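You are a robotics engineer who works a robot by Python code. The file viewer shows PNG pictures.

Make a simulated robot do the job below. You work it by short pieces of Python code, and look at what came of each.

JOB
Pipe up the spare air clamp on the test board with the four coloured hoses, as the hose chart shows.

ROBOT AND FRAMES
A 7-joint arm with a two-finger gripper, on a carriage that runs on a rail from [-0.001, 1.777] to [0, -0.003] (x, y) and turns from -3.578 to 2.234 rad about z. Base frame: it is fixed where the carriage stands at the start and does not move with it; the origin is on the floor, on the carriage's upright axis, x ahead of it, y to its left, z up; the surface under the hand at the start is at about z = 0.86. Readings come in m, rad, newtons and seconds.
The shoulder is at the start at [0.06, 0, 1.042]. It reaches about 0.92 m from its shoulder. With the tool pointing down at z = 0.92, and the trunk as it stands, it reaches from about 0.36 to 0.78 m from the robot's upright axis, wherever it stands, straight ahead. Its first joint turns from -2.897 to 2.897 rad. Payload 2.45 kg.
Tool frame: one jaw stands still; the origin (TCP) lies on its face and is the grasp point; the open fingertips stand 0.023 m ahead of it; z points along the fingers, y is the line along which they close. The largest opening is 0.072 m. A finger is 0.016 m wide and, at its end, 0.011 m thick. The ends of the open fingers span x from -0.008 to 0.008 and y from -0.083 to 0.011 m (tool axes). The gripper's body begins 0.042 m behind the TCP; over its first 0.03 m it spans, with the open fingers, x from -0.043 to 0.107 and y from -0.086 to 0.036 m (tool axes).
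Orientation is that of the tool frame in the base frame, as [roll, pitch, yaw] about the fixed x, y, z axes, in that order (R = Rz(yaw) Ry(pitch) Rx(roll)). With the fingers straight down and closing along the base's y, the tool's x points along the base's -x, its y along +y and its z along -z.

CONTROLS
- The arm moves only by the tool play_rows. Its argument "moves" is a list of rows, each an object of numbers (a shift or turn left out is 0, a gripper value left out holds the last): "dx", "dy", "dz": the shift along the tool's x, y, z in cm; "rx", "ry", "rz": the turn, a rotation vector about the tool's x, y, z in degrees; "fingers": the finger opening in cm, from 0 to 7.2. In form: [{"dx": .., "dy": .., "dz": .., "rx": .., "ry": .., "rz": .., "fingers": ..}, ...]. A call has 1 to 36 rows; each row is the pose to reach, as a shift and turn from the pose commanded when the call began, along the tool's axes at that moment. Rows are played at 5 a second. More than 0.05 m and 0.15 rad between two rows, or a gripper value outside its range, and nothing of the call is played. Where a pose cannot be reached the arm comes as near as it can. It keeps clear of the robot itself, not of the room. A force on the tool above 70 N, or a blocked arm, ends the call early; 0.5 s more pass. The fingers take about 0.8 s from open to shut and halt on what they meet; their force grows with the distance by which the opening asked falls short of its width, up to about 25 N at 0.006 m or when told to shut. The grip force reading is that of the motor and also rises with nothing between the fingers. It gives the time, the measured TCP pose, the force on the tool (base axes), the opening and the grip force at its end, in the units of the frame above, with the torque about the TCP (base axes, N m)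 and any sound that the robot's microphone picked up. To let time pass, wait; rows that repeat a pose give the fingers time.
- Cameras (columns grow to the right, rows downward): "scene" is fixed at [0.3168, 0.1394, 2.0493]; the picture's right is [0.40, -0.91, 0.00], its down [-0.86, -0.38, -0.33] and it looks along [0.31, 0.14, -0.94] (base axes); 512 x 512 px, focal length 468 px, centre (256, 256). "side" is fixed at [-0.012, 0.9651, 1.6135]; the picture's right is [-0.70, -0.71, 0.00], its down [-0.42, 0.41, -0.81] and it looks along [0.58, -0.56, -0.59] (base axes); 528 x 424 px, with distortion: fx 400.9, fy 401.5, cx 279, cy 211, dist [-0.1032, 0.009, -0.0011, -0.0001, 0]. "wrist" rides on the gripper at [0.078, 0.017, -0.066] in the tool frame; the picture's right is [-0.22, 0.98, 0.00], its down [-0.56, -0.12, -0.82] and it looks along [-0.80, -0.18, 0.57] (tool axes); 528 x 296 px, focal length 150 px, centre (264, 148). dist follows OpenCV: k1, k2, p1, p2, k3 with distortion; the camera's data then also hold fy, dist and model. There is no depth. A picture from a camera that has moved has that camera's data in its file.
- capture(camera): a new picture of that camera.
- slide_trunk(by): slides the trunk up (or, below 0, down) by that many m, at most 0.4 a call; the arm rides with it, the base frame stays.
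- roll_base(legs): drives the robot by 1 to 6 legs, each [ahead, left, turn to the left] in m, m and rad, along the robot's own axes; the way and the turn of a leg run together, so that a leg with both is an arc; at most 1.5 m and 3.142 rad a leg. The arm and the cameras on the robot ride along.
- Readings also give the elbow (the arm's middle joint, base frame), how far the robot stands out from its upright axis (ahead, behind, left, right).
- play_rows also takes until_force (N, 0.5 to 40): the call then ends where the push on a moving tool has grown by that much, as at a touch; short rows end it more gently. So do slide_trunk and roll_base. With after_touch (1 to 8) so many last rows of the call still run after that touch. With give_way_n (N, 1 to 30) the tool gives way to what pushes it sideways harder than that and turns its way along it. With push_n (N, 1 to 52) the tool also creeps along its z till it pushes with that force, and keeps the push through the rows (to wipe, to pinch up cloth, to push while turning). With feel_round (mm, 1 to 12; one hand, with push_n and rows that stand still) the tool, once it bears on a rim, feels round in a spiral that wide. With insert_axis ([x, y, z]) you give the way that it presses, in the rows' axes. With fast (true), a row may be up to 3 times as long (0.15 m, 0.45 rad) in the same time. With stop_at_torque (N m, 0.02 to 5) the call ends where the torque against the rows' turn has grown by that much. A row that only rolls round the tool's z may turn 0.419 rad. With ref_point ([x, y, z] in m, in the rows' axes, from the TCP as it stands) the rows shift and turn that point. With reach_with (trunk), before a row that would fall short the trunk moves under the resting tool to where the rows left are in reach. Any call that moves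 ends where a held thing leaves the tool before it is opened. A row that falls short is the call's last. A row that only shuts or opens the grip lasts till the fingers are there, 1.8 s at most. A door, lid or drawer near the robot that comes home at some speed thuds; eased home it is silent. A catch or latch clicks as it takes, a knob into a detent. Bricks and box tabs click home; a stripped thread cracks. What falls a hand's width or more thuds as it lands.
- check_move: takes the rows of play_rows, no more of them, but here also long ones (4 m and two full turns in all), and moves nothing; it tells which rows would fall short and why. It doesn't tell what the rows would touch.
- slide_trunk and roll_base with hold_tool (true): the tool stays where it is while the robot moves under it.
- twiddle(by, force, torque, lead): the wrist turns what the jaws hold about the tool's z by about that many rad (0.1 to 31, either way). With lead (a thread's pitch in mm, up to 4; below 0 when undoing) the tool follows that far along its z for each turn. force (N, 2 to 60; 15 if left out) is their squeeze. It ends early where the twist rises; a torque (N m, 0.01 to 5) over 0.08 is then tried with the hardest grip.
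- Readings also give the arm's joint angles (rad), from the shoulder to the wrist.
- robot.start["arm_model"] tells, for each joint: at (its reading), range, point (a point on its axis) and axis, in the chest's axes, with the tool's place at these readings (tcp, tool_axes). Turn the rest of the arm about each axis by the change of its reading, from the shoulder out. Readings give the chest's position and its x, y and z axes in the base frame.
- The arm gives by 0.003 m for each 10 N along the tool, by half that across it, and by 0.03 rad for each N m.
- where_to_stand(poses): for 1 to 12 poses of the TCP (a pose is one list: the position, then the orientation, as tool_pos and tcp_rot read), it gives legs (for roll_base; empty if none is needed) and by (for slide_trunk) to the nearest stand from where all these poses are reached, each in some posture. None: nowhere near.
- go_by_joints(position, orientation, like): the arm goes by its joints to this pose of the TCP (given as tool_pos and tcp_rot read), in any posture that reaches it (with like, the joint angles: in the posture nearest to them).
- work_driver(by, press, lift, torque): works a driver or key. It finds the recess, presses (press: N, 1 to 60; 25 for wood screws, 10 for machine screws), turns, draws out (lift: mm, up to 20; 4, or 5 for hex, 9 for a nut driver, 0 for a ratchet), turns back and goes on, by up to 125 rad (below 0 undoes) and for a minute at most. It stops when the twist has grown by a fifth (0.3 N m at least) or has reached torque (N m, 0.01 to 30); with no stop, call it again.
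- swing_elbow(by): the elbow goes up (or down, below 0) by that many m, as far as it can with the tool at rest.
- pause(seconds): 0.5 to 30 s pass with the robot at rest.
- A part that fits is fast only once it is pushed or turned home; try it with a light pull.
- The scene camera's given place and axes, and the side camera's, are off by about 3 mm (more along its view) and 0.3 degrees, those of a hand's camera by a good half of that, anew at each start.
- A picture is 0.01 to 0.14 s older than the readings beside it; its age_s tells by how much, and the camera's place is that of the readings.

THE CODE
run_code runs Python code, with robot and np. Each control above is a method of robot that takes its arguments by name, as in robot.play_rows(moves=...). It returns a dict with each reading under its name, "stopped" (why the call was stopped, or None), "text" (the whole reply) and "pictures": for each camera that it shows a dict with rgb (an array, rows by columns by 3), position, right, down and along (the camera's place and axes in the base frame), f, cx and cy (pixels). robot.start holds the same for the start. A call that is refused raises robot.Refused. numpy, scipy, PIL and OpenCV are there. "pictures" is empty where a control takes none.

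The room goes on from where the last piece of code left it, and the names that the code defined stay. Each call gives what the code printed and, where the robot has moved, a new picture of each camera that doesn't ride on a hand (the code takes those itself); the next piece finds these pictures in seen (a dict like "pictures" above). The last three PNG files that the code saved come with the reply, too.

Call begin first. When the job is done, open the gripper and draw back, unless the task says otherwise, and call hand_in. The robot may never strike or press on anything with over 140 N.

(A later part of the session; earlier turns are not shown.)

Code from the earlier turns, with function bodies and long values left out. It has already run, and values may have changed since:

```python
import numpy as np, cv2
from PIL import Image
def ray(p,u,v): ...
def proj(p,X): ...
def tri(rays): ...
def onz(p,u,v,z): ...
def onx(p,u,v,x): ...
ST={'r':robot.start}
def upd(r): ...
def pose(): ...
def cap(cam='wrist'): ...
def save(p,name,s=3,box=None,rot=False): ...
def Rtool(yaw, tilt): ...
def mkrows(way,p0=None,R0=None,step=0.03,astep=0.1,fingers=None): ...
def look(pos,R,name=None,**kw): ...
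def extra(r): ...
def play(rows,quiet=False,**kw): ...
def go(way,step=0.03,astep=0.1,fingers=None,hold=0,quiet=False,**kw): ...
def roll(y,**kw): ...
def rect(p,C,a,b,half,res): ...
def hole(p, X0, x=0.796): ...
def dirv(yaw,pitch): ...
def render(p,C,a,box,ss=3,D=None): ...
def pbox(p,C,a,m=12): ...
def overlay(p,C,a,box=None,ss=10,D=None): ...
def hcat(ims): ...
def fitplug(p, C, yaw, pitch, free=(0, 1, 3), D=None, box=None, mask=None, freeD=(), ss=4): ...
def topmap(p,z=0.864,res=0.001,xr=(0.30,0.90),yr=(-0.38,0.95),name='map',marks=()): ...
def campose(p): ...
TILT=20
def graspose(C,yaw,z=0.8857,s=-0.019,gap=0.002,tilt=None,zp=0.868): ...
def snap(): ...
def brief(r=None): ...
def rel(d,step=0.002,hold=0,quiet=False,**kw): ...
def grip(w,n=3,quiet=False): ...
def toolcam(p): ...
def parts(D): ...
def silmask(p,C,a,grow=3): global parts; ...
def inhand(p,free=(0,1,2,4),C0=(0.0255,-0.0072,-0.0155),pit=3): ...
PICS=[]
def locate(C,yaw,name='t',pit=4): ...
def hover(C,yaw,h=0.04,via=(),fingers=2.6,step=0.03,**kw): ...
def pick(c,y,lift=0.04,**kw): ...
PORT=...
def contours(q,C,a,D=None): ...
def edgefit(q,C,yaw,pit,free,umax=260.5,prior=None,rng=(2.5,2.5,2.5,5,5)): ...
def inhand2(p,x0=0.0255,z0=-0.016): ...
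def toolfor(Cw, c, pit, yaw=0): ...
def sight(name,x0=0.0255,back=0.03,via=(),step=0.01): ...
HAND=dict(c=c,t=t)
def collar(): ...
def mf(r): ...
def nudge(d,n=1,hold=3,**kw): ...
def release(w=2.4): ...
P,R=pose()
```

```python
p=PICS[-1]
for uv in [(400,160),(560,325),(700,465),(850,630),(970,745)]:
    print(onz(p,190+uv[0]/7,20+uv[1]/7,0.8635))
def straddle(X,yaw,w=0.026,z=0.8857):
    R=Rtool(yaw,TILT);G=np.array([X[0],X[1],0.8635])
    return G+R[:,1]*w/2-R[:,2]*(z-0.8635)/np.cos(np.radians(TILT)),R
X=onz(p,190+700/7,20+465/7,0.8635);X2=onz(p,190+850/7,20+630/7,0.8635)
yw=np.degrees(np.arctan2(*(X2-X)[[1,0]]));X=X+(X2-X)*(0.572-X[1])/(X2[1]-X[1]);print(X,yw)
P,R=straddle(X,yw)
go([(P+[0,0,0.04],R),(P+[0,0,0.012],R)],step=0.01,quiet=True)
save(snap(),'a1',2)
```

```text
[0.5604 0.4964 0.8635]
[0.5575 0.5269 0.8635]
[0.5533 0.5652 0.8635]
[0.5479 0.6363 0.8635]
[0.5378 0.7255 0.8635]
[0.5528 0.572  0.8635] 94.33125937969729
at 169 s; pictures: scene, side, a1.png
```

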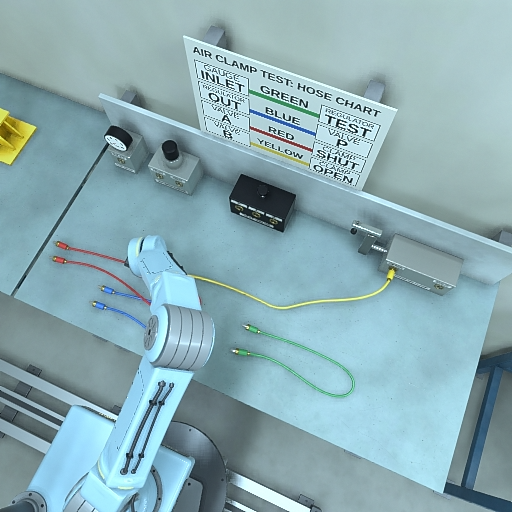

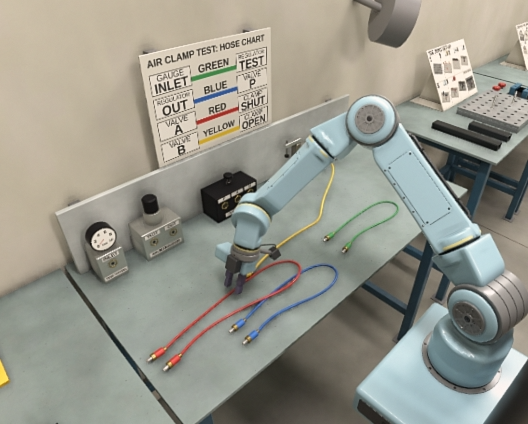

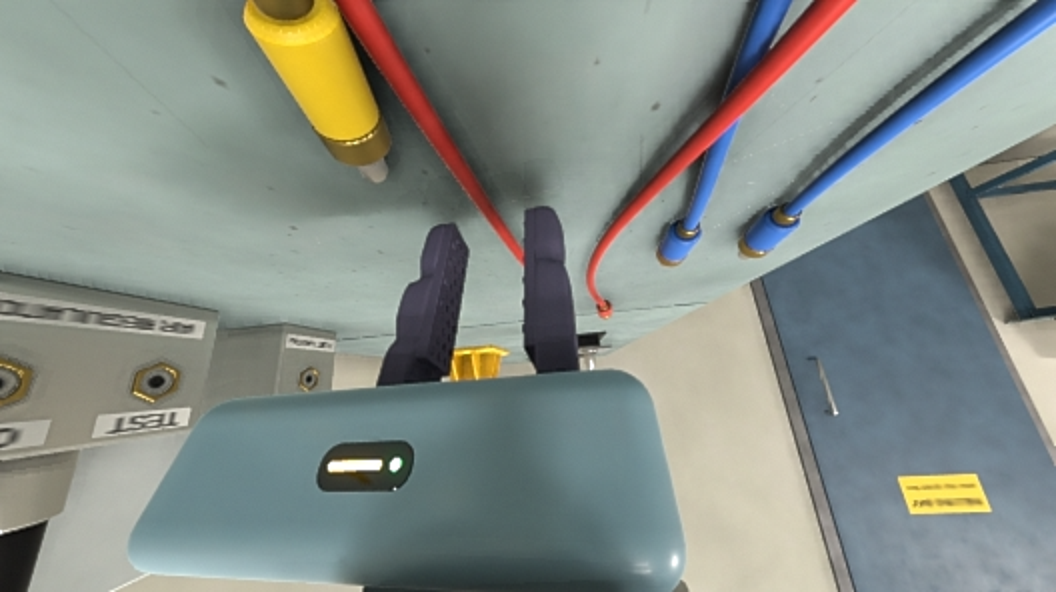

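```python
rel([0,0,-0.015],step=0.0015,until_force=2.5,quiet=True)
snap();print(pose()[0])
rel([0,0,0.0006],quiet=True)
rel([-0.038,0,0],step=0.002,hold=3)
rel([0.004,0,0],quiet=True)
rel([0,0,0.045],step=0.008,quiet=True)
def locate(C,yaw,name='t',pit=1,umax=600):
    p=snap();PICS.append(p);c=np.array([C[0],C[1],0.8685])
    c,y,t,e=edgefit(p,c,yaw,pit,(0,1,3),umax=umax,rng=(7,7,0,12,0))
    c,y,t,e=edgefit(p,c,y,pit,(0,1,3),umax=umax,rng=(1.5,1.5,0,3,0))
    print('plug',c,round(y,1),round(e,2))
    big=np.array(Image.fromarray(p['rgb']).resize((1056,592),Image.BICUBIC))
    Image.fromarray(hcat([big,overlay(p,c,dirv(y,pit),ss=8)])).save(name+'.png')
    return c,y
hover([0.576,0.528],75,h=0.045)
c,y=locate([0.576,0.528],75)
```

```text
t 171.8 pos [0.5394 0.5611 0.8838] rot [ 3.139  0.352 -1.5  ] F [-0.2, -0.1, 0.8] T [-0.01, 0.0, -0.01] w 0.0258 gf 0.0 stop stopped in row 11: the force on the tool changed by as much as was asked; the commanded pose now lies on the row's line, as far along as the tool got
   q [0.201, 0.899, 0.735, 1.84, -0.59, 0.59, -1.119] elbow [0.3936, 0.3081, 1.2735] base [0.002, 0.3521, 0.005] chestz 1.0424
   >> stopped in row 11: the force on the tool changed by as much as was asked; the commanded pose now lies on the row's line, as far along as the tool got
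[0.5388 0.5619 0.8838]
t 177.0 pos [0.501  0.5616 0.8847] rot [ 3.137  0.352 -1.5  ] F [0.1, 0.0, 0.1] T [0.01, -0.04, 0.0] w 0.0258 gf 0.2 stop None
   q [0.197, 0.843, 0.726, 1.974, -0.571, 0.483, -1.044] elbow [0.38, 0.3122, 1.2912] base [0.002, 0.3521, 0.005] chestz 1.0425
   >> mean force: [0.03, -0.09, 0.17]
t 180.4 pos [0.561  0.5062 0.9303] rot [-3.141  0.346 -1.831] F [0.0, 0.9, 0.4] T [-0.01, 0.03, 0.05] w 0.0258 gf 0.1 stop None
   q [0.286, 0.766, 0.696, 1.871, -0.482, 0.565, -0.948] elbow [0.358, 0.2874, 1.3153] base [0.002, 0.3522, 0.005] chestz 1.0419
plug [0.5564 0.5337 0.8685] 72.7 -4.92
at 180 s; pictures: scene, side, t.png
```

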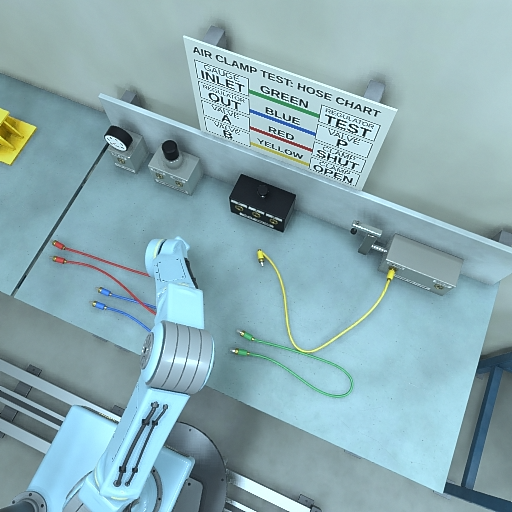

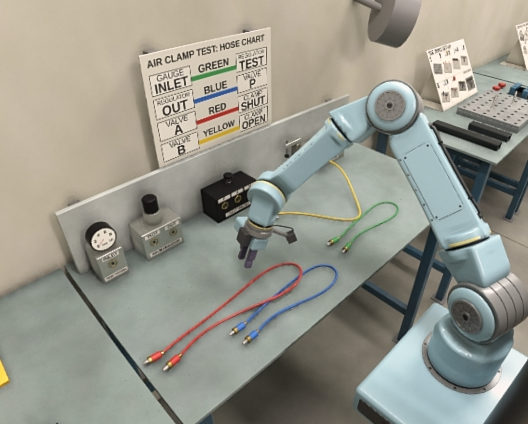

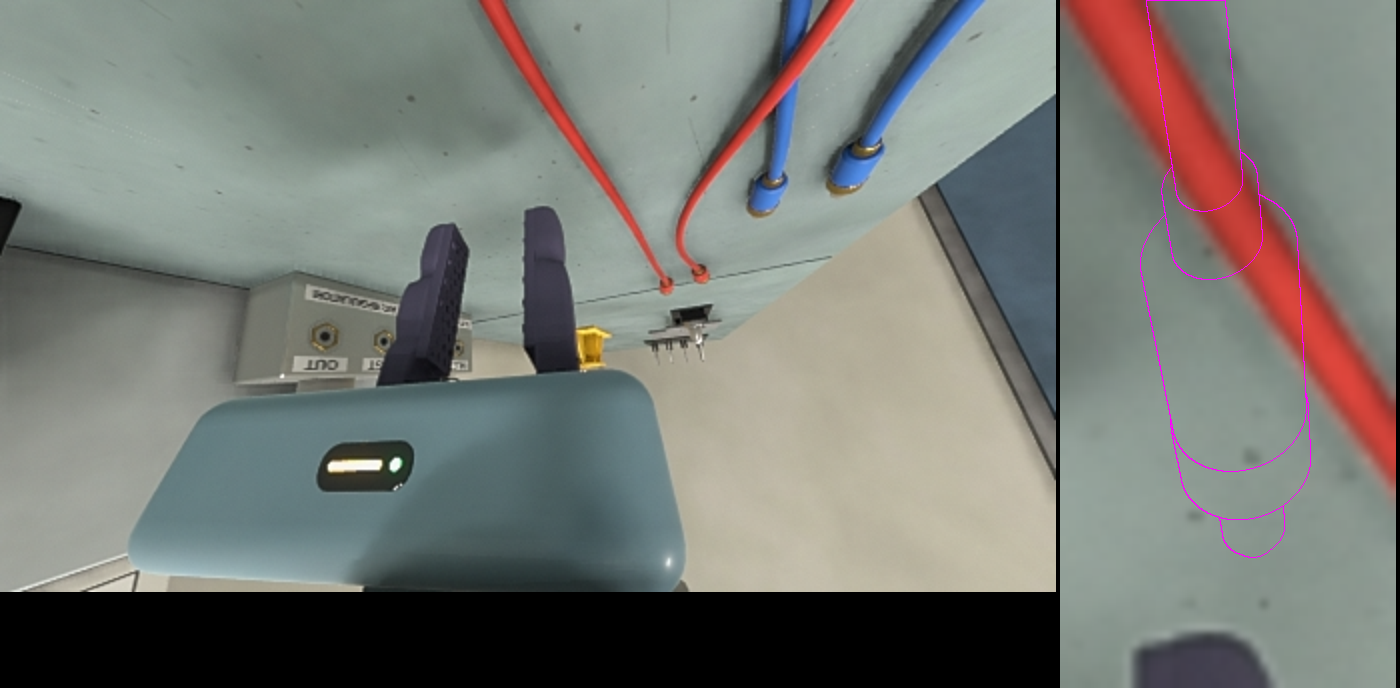

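```python
rel([0,0,0.05],step=0.02,quiet=True)
ims=[]
for i in range(3):
    ims.append(topmap(cap('scene'),name=None,yr=(-0.1,0.45)));r=upd(robot.pause(seconds=4));extra(r)
Image.fromarray(hcat(ims)).save('t.png')
save(cap('scene'),'s',8,box=(220,220,320,320))
```

```text
>> mean force: [-0.02, 0.05, -0.07]
   >> mean force: [-0.04, 0.01, 0.09]
   >> mean force: [-0.11, -0.15, -0.11]
at 194 s; pictures: scene, side, t.png, s.png
```

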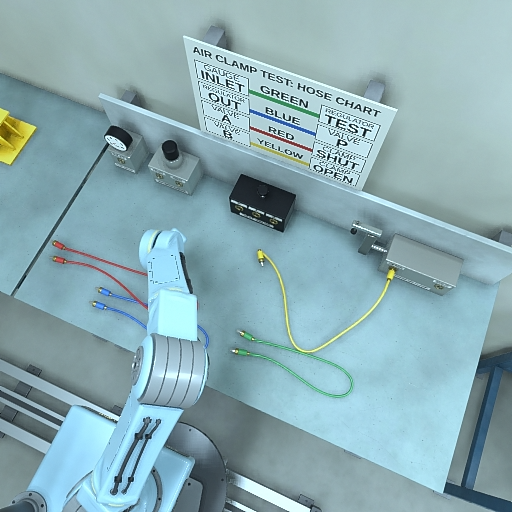

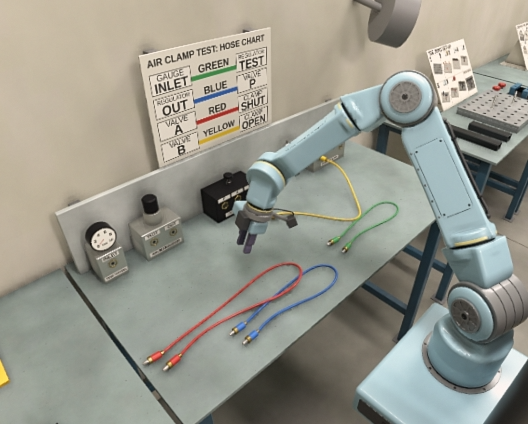

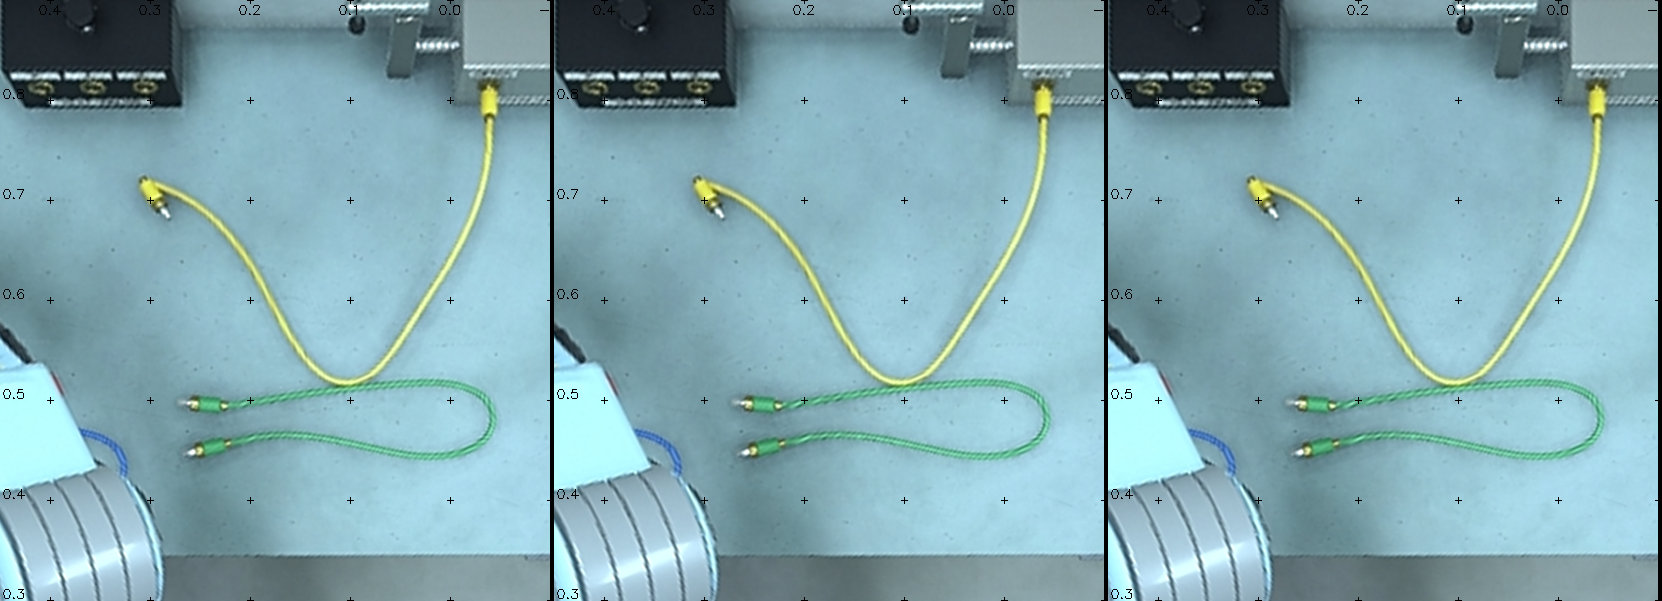

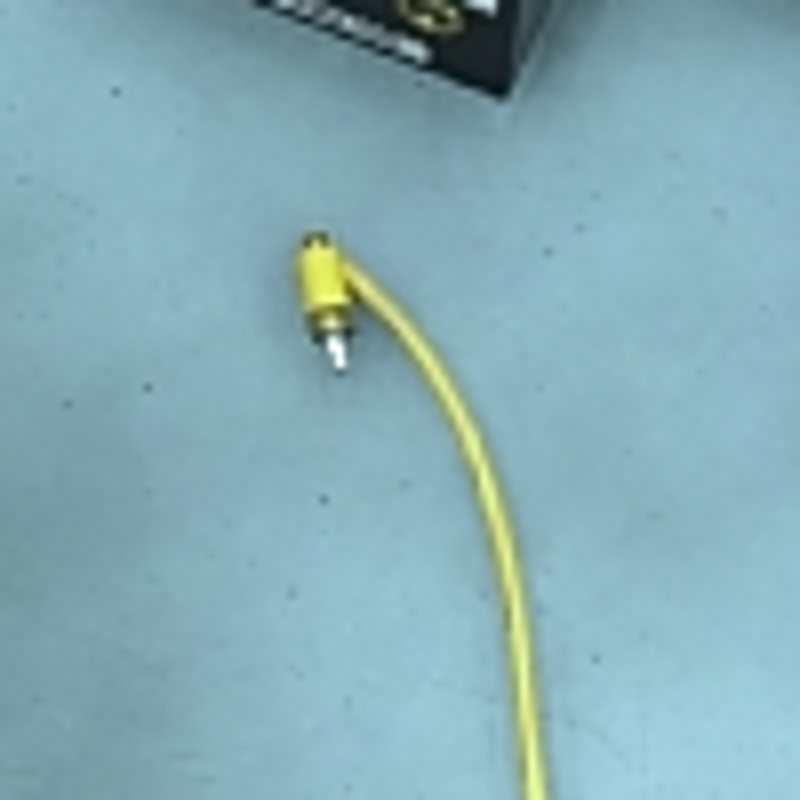

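```python
go(([0.665,0.32,0.94],Rtool(30,10)),fingers=4,hold=1)
p1=snap();save(p1,'a1',3)
go(([0.67,0.30,0.94],Rtool(110,5)),hold=1)
p2=snap();save(p2,'a2',3)
```

```text
t 196.7 pos [0.667  0.3185 0.9417] rot [ 3.137  0.173 -2.615] F [0.5, 0.4, 0.6] T [0.03, -0.02, 0.0] w 0.0394 gf 0.0 stop None
   q [0.3, 0.808, 0.358, 1.506, -0.459, 0.85, -0.646] elbow [0.3675, 0.2664, 1.2973] base [0.002, 0.3522, 0.005] chestz 1.0419
t 199.9 pos [0.6703 0.3011 0.9392] rot [-3.138  0.085 -1.223] F [-0.5, -1.3, 0.4] T [0.01, 0.02, 0.0] w 0.0394 gf 0.1 stop None
   q [0.431, 0.942, 0.614, 1.332, -0.812, 1.232, -2.032] elbow [0.3855, 0.2239, 1.2575] base [0.002, 0.3521, 0.005] chestz 1.0419
at 200 s; pictures: scene, side, a1.png, a2.png
```

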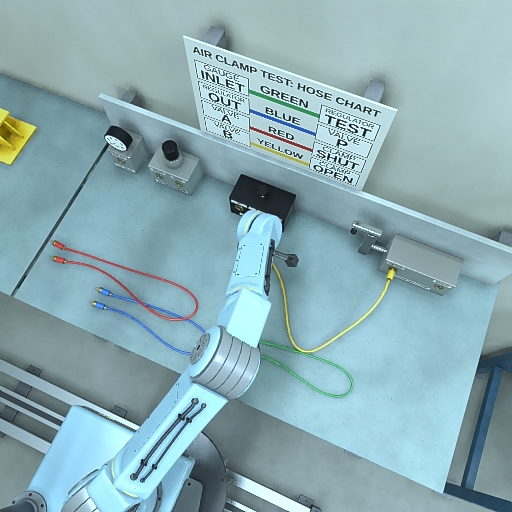

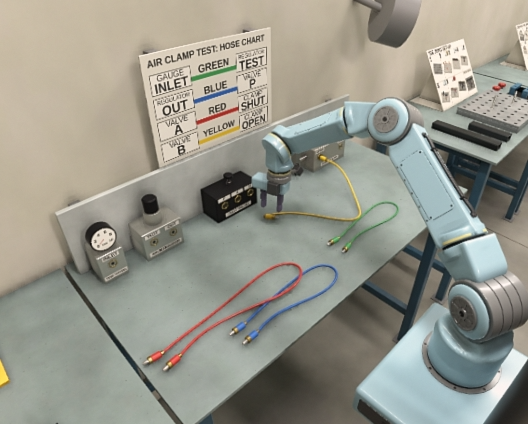

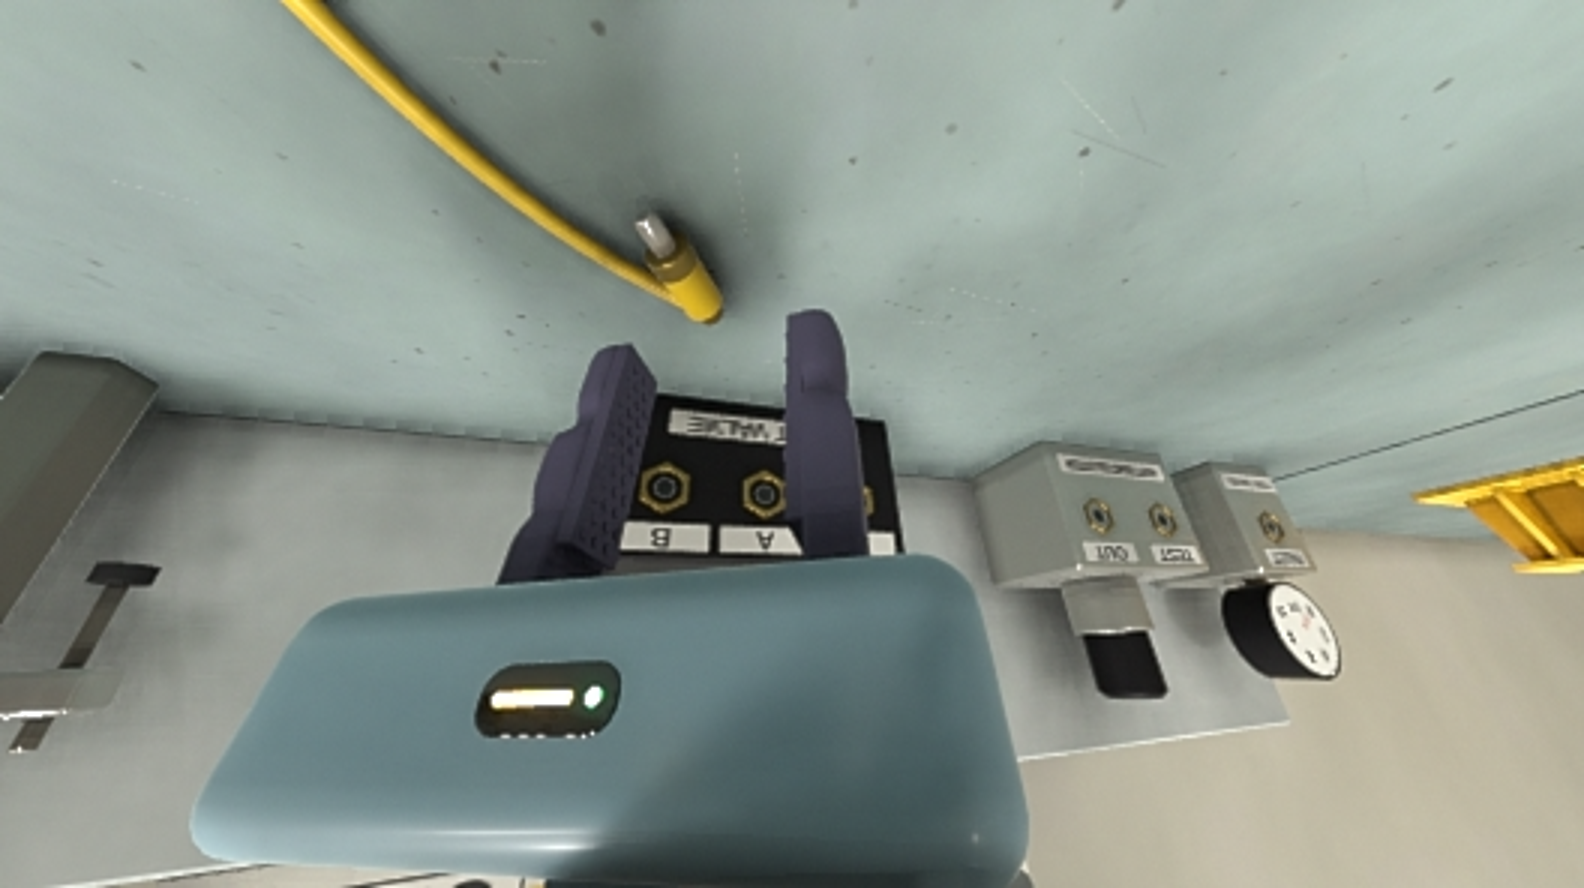

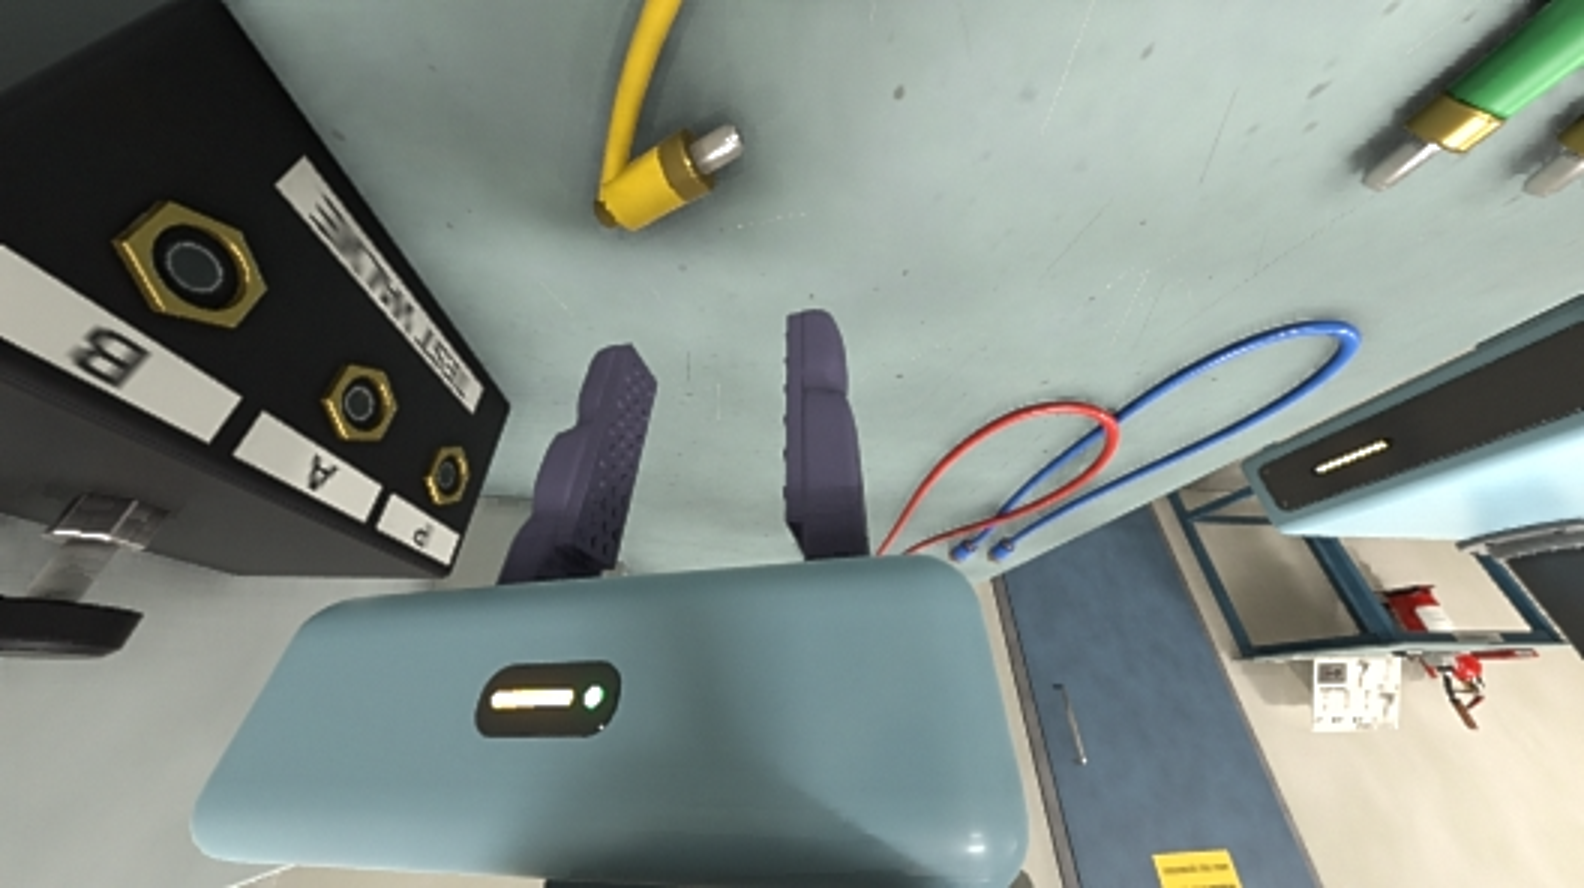

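```python
tip,e=tri([ray(p1,645/3,215/3),ray(p2,742/3,140/3)]);print(tip,e)
fer,e=tri([ray(p1,712/3,317/3),ray(p2,604/3,212/3)]);print(fer,e)
tip=onz(p2,742/3,140/3,0.868);fer=onz(p2,604/3,212/3,0.868);print(tip,fer)
yw=np.degrees(np.arctan2(*(tip-fer)[[1,0]]))%360;C=fer+0.036*dirv(yw,0)
c,y,t,e=edgefit(p2,C,yw,0,(0,1,3),umax=600,rng=(3,3,0,6,0));print(c,y,e)
c1,y1,t,e=edgefit(p1,c,y,0,(0,1,3),umax=600,rng=(3,3,0,6,0));print(c1,y1,e)
for uv in [(612,180),(622,120),(640,55),(660,5)]: print(onz(p2,uv[0]/3,uv[1]/3,0.865))
Image.fromarray(hcat([overlay(p2,c,dirv(y,0),ss=8),overlay(p1,c1,dirv(y1,0),ss=8)])).save('t.png')
```

```text
[0.6846 0.2802 0.8686] [0. 0.]
[0.7259 0.3067 0.8672] [0.0006 0.0006]
[0.6846 0.2805 0.868 ] [0.7252 0.3056 0.868 ]
[0.696  0.2868 0.868 ] 213.63512198689713 -10.438638049860796
[0.6961 0.2872 0.868 ] 214.63020512583708 -11.018668565899134
[0.7217 0.2972 0.865 ]
[0.7159 0.2809 0.865 ]
[0.709  0.2664 0.865 ]
[0.7033 0.2569 0.865 ]
at 200 s; pictures: t.png
```

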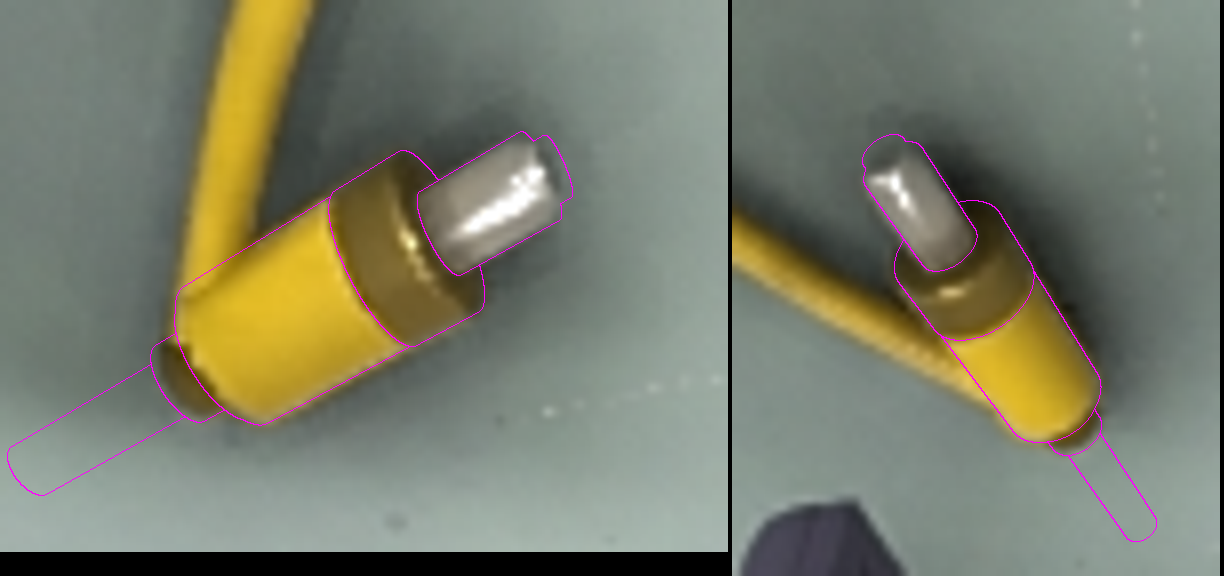

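```python
C=np.array([0.696,0.287,0.868]);yw=214.0
R=Rtool(yw-180,0);G=C+0.0095*dirv(yw,0);P=G+R[:,1]*0.0065;P[2]=0.8865
go([(P+[0,0,0.05],R),(P+[0,0,0.018],R)],fingers=1.3,step=0.015,hold=2)
p=snap();c,y,t,e=edgefit(p,C,yw,0,(0,1,3),umax=260,rng=(2,2,0,4,0));print(c,y,e)
Image.fromarray(hcat([np.array(Image.fromarray(p['rgb']).crop((190,50,330,170)).resize((840,720),Image.BICUBIC)),overlay(p,c,dirv(y,0),ss=8)])).save('t.png')
```

```text
t 203.8 pos [0.6831 0.2875 0.9057] rot [-3.138 -0.002 -2.55 ] F [0.3, 0.3, -0.3] T [-0.01, 0.02, 0.0] w 0.0122 gf 0.1 stop None
   q [0.265, 0.948, 0.305, 1.306, -0.609, 1.094, -0.78] elbow [0.4019, 0.2706, 1.2528] base [0.002, 0.3521, 0.005] chestz 1.0431
   >> mean force: [-0.17, 0.14, -0.3]
[0.6955 0.2872 0.868 ] 213.4322015640475 -2.107403693596522
at 204 s; pictures: scene, side, t.png
```

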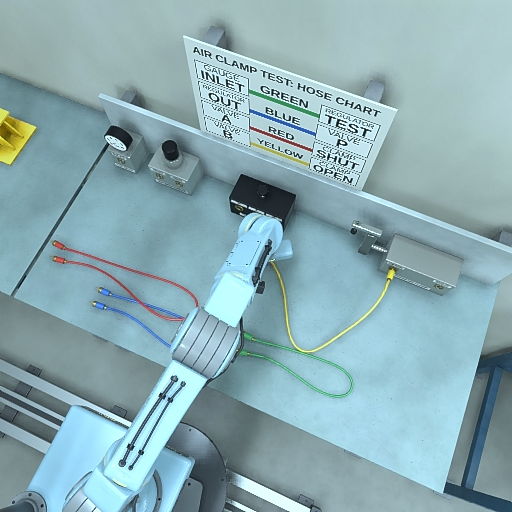

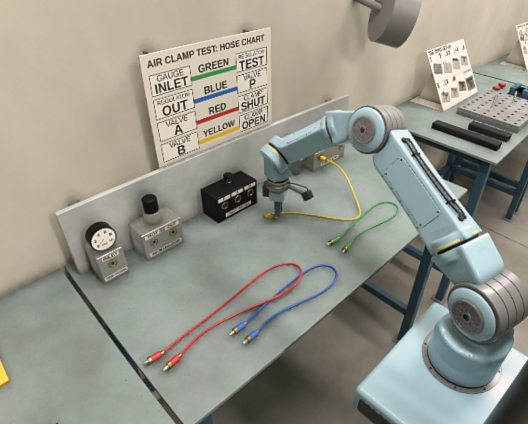

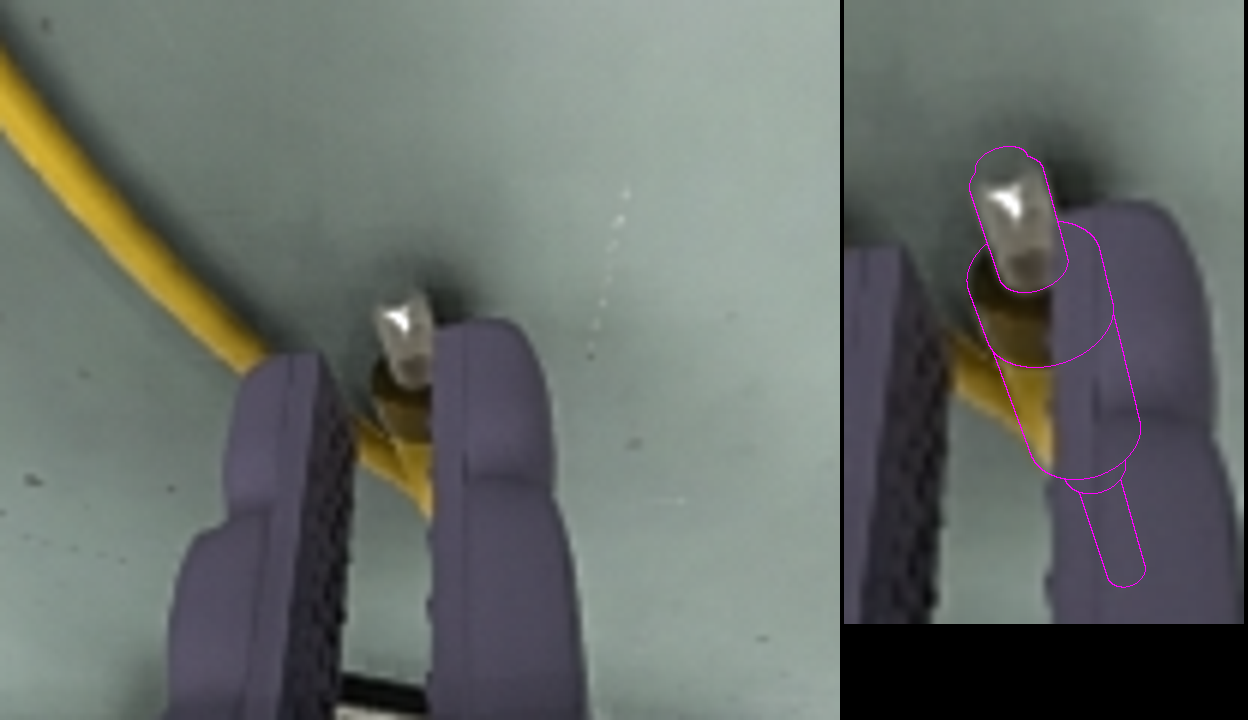

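```python
C=c.copy();R=Rtool(yw-180,0);G=C+0.0098*dirv(yw,0);P=G+R[:,1]*0.006;P[2]=0.886
go((P,R),step=0.002,until_force=2.5)
snap();print(pose()[0])
grip(0.0)
save(snap(),'a1',6,box=(190,50,330,170))
```

```text
t 206.1 pos [0.687  0.2859 0.8863] rot [ 3.137  0.001 -2.546] F [-0.3, 0.1, -0.2] T [-0.02, 0.0, -0.01] w 0.0122 gf 0.0 stop None
   q [0.267, 0.984, 0.304, 1.297, -0.604, 1.065, -0.773] elbow [0.4115, 0.266, 1.2371] base [0.002, 0.3521, 0.005] chestz 1.0431
[0.6865 0.286  0.8854]
t 207.1 pos [0.6869 0.2859 0.8865] rot [ 3.137  0.001 -2.546] F [0.1, 0.2, -0.5] T [-0.01, 0.02, 0.03] w 0.0077 gf 24.7 stop None
   q [0.267, 0.984, 0.304, 1.297, -0.604, 1.065, -0.773] elbow [0.4115, 0.266, 1.2371] base [0.002, 0.3521, 0.005] chestz 1.0431
   >> mean force: [-0.05, 0.25, 0.26]
at 207 s; pictures: scene, side, a1.png
```

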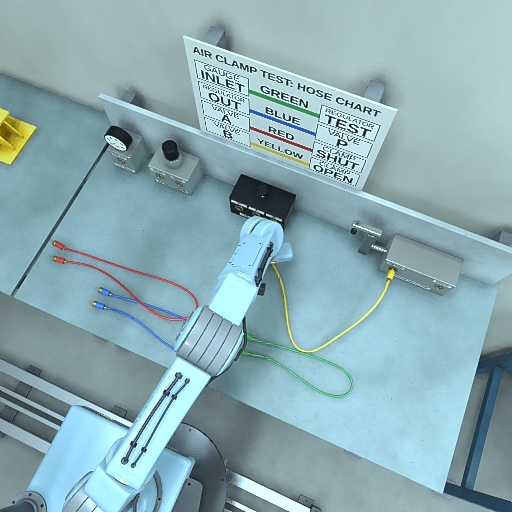

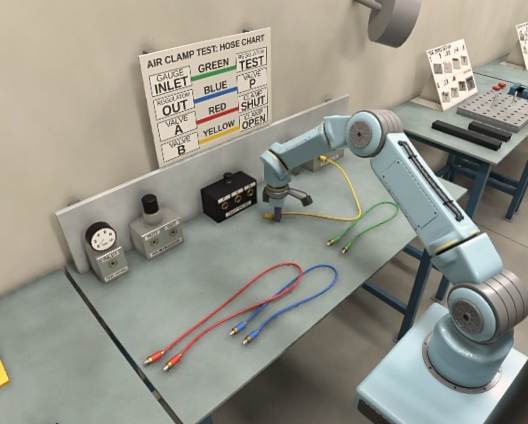

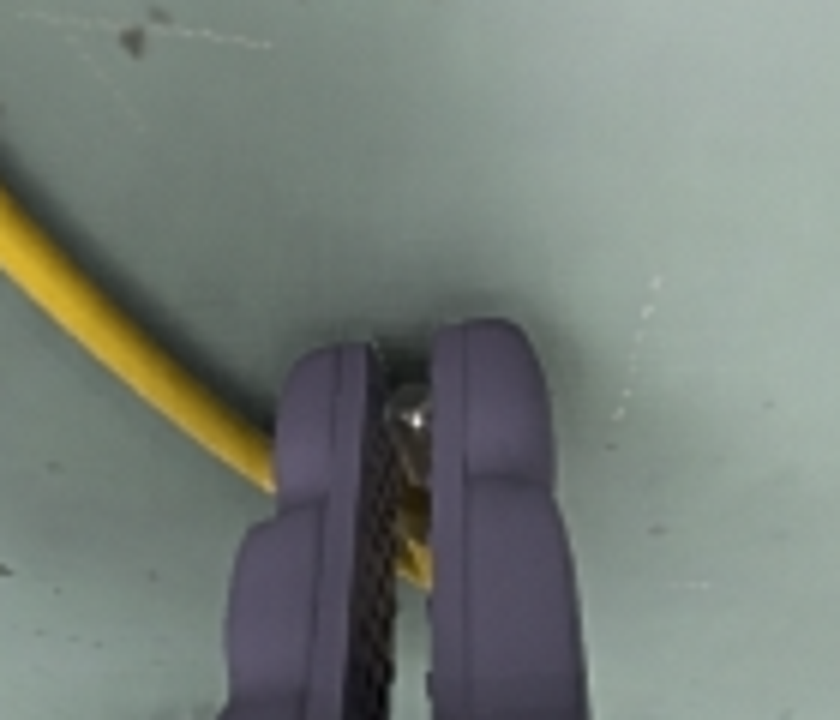

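```python
P0,R0=pose()
J0=P0-R0[:,1]*0.004-0.046*dirv(yw,0)
J1=np.array([0.685,0.315,J0[2]])
way=[]
for f in np.linspace(0,1,13):
    hd=yw+(88-yw)*f;R=Rtool(hd-180,0);J=J0+(J1-J0)*f
    P=J+R[:,1]*0.004+0.046*dirv(hd,0);P[2]=P0[2]+0.002;way.append((P,R))
print(robot.check_move(moves=mkrows(way,astep=0.1))['text'])
go(way,astep=0.1,hold=5)
save(snap(),'a1',2)
topmap(cap('scene'),yr=(-0.1,0.6))
```

```text
every row is in reach
t 213.4 pos [0.6904 0.3623 0.8874] rot [-3.137  0.     1.533] F [-0.3, 0.0, 0.3] T [0.0, -0.02, -0.03] w 0.0077 gf 25.1 stop None
   q [-0.133, 0.974, -0.22, 1.29, -0.054, 1.059, 1.19] elbow [0.4119, 0.3875, 1.2434] base [0.002, 0.3521, 0.005] chestz 1.0428
   >> mean force: [0.26, 0.19, -0.19]
at 214 s; pictures: scene, side, a1.png, map.png
```

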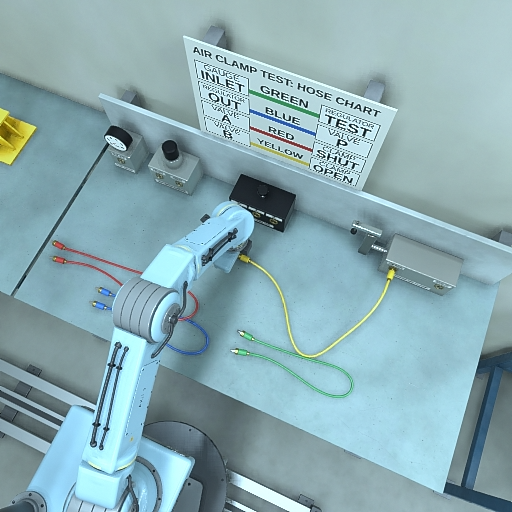

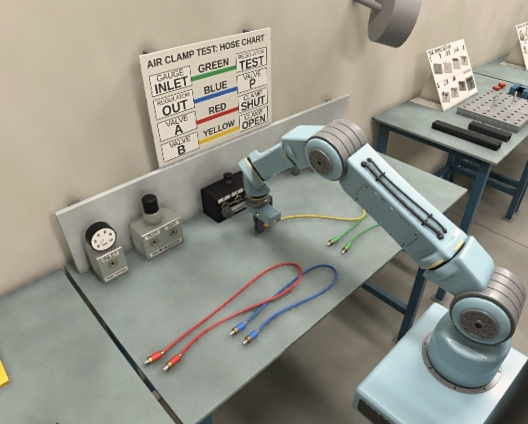

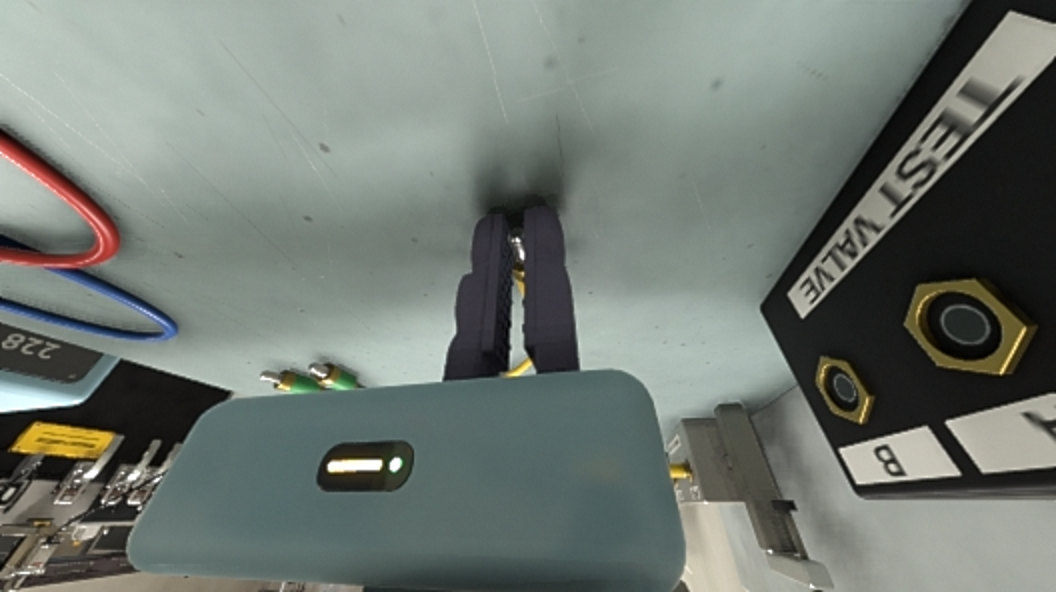

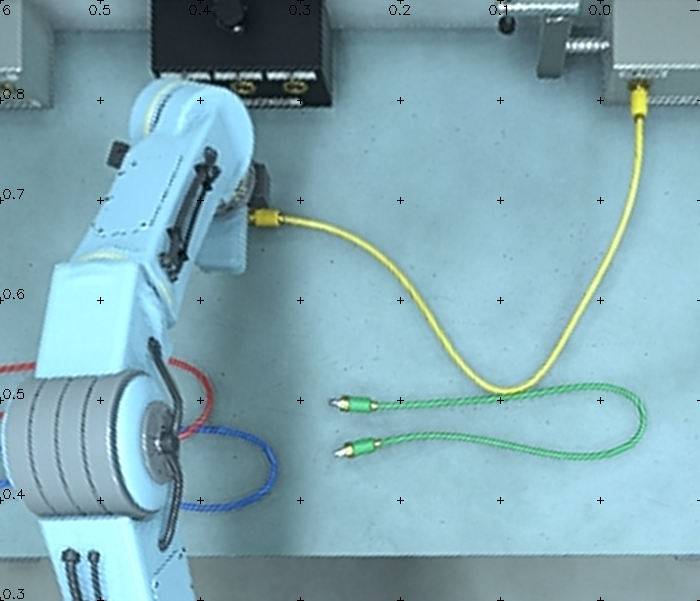

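```python
rel([0,0,-0.002],hold=2,quiet=True)
grip(1.4,n=6,quiet=True)
rel([0.002,0,0.002],hold=3,quiet=True)
rel([0,0,0.06],step=0.01,quiet=True)
go([([0.66,0.34,0.95],Rtool(0,10))],astep=0.12,quiet=True)
hover([0.687,0.351],88,h=0.045)
c,y=locate([0.687,0.351],88)
```

```text
>> mean force: [0.33, 0.06, -0.83]
   >> mean force: [-0.01, 0.06, 0.06]
   >> mean force: [-0.48, -0.13, 0.2]
t 225.4 pos [0.6761 0.3255 0.9298] rot [ 3.141  0.348 -1.608] F [-0.6, -0.1, -0.2] T [0.0, 0.01, 0.0] w 0.0264 gf 0.0 stop None
   q [0.536, 1.021, 0.764, 1.335, -0.654, 1.148, -1.714] elbow [0.3867, 0.1913, 1.2312] base [0.002, 0.3521, 0.005] chestz 1.0417
plug [0.6854 0.3487 0.8685] 91.0 -12.0
at 225 s; pictures: scene, side, t.png
```

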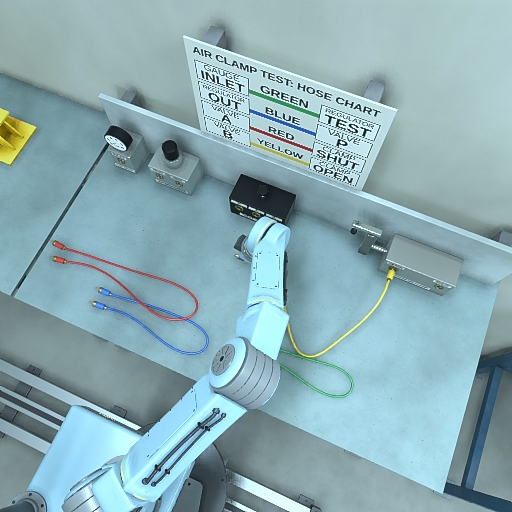

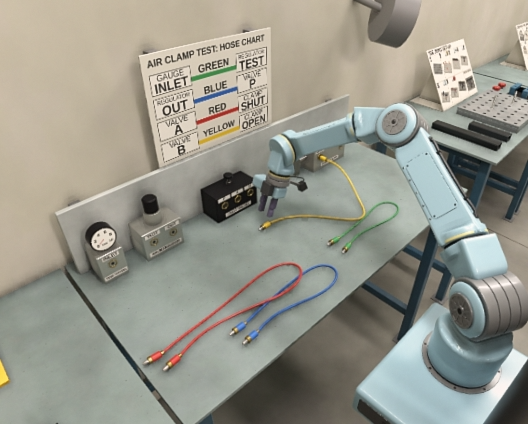

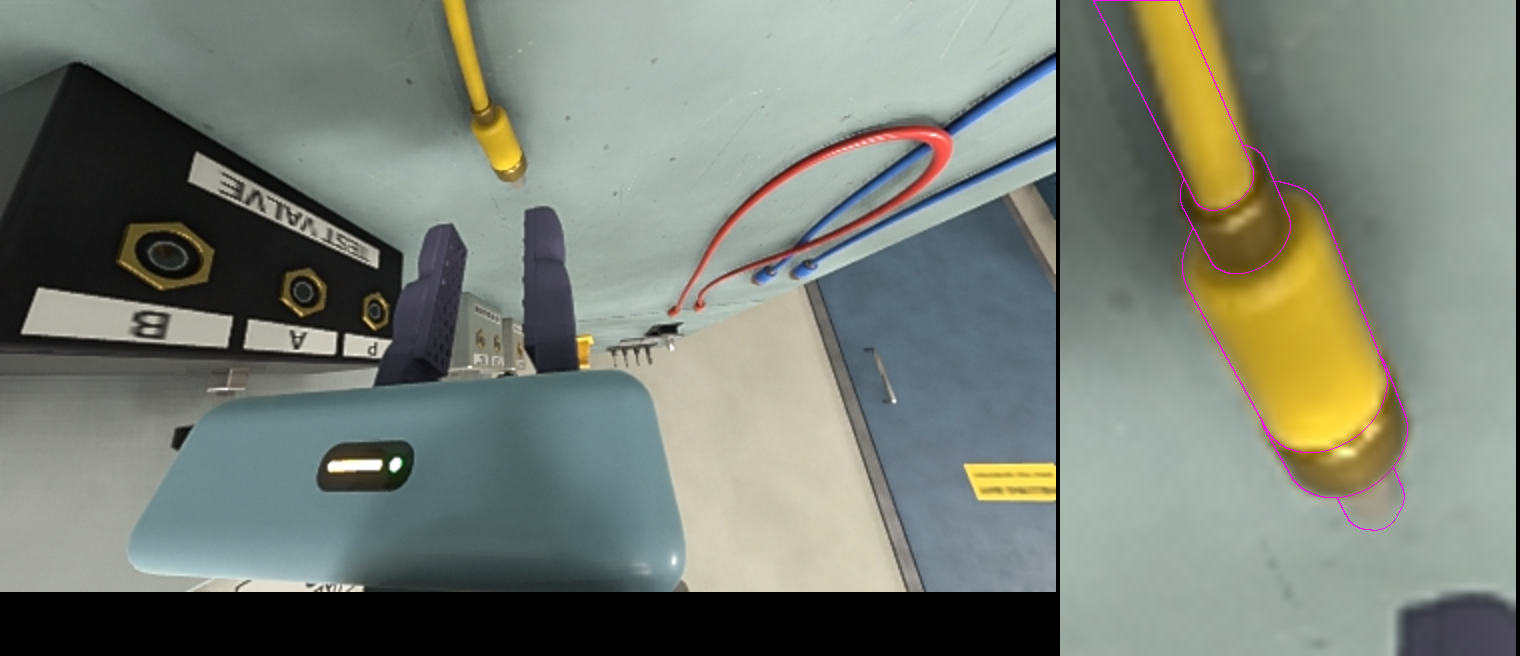

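```python
def measure(name='h'):
    p=snap();PICS.append(p);c,t,e,im=inhand2(p)
    print('inhand',c,round(t,1),round(e,1),'w',ST['r']['gripper_width'])
    return c,t,im
def pick(c,y,lift=0.04,**kw):
    P,R=graspose(c,y,**kw)
    P0,R0=pose()
    go([(np.array([P[0],P[1],max(0.912,min(P0[2],0.93))]),R),(P+[0,0,0.006],R)],step=0.008,quiet=True)
    r=rel([0,0,-0.011],step=0.001,until_force=2.5,quiet=True)
    p=snap();PICS.append(p);print('down at',pose()[0])
    if pose()[0][2]>0.8875: print('TOO HIGH');save(p,'h',3);return None
    grip(0,quiet=True);print('width',ST['r']['gripper_width'])
    if not 0.012<ST['r']['gripper_width']<0.0155: print('ODD WIDTH');save(snap(),'h',3);return None
    rel([0,0,lift],step=0.008,quiet=True)
    c,t,im=measure();HAND.update(c=c,t=t)
    crop=lambda q:np.array(Image.fromarray(q['rgb']).crop((220,87,285,152)).resize((580,580),Image.BICUBIC))
    Image.fromarray(hcat([crop(p),im])).save('h.png')
    return True
def sight(name,back=0.03,via=(),step=0.01,remeasure=True):
    port=np.array(PORT[name])
    if via: go(list(via),step=step,astep=0.08,quiet=True)
    c,t,im=measure()
    if remeasure: HAND.update(c=c,t=t)
    c,t=HAND['c'],HAND['t']
    P,R=toolfor(port+[-back,0.0125,-0.009],c,t)
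    go((P,R),step=step,astep=0.08,hold=2,quiet=True)
    p=snap();PICS.append(p)
    Hc,s=hole(p,port)
    print('port',Hc,round(s,2),'vs',port)
    tl=rect(p,Hc,[0,1,0],[0,0,1],0.02,0.00008).copy();cv2.circle(tl,(250,250),55,(255,0,0),1)
    Image.fromarray(hcat([im,tl,overlay(toolcam(p),c,dirv(0,t),box=(215,85,295,175),ss=7)])).save('g.png')
    return Hc
if pick(c,y):
    Hc=sight('B',via=[([0.695,0.31,0.94],Rtool(45,TILT)),([0.71,0.31,0.945],Rtool(0,TILT))])
```

```text
t 229.7 pos [0.6761 0.3246 0.8845] rot [-3.141  0.349 -1.556] F [0.1, 1.0, 0.5] T [0.01, -0.01, -0.03] w 0.0264 gf 0.1 stop stopped in row 11: the force on the tool changed by as much as was asked; the commanded pose now lies on the row's line, as far along as the tool got
   q [0.525, 1.098, 0.744, 1.326, -0.674, 1.096, -1.752] elbow [0.3981, 0.1873, 1.203] base [0.002, 0.3521, 0.005] chestz 1.0417
   >> stopped in row 11: the force on the tool changed by as much as was asked; the commanded pose now lies on the row's line, as far along as the tool got
down at [0.6768 0.3249 0.8843]
   >> mean force: [0.26, -0.12, 0.28]
width 0.0137
inhand [ 0.026  -0.007  -0.0164] 1.0 -7.3 w 0.0137
inhand [ 0.025  -0.0068 -0.0151] 3.1 -6.2 w 0.0137
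   >> mean force: [0.34, 0.2, -0.34]
port [0.796  0.2976 0.9156] 0.23 vs [0.796  0.2977 0.916 ]
at 238 s; pictures: scene, side, h.png, g.png
```

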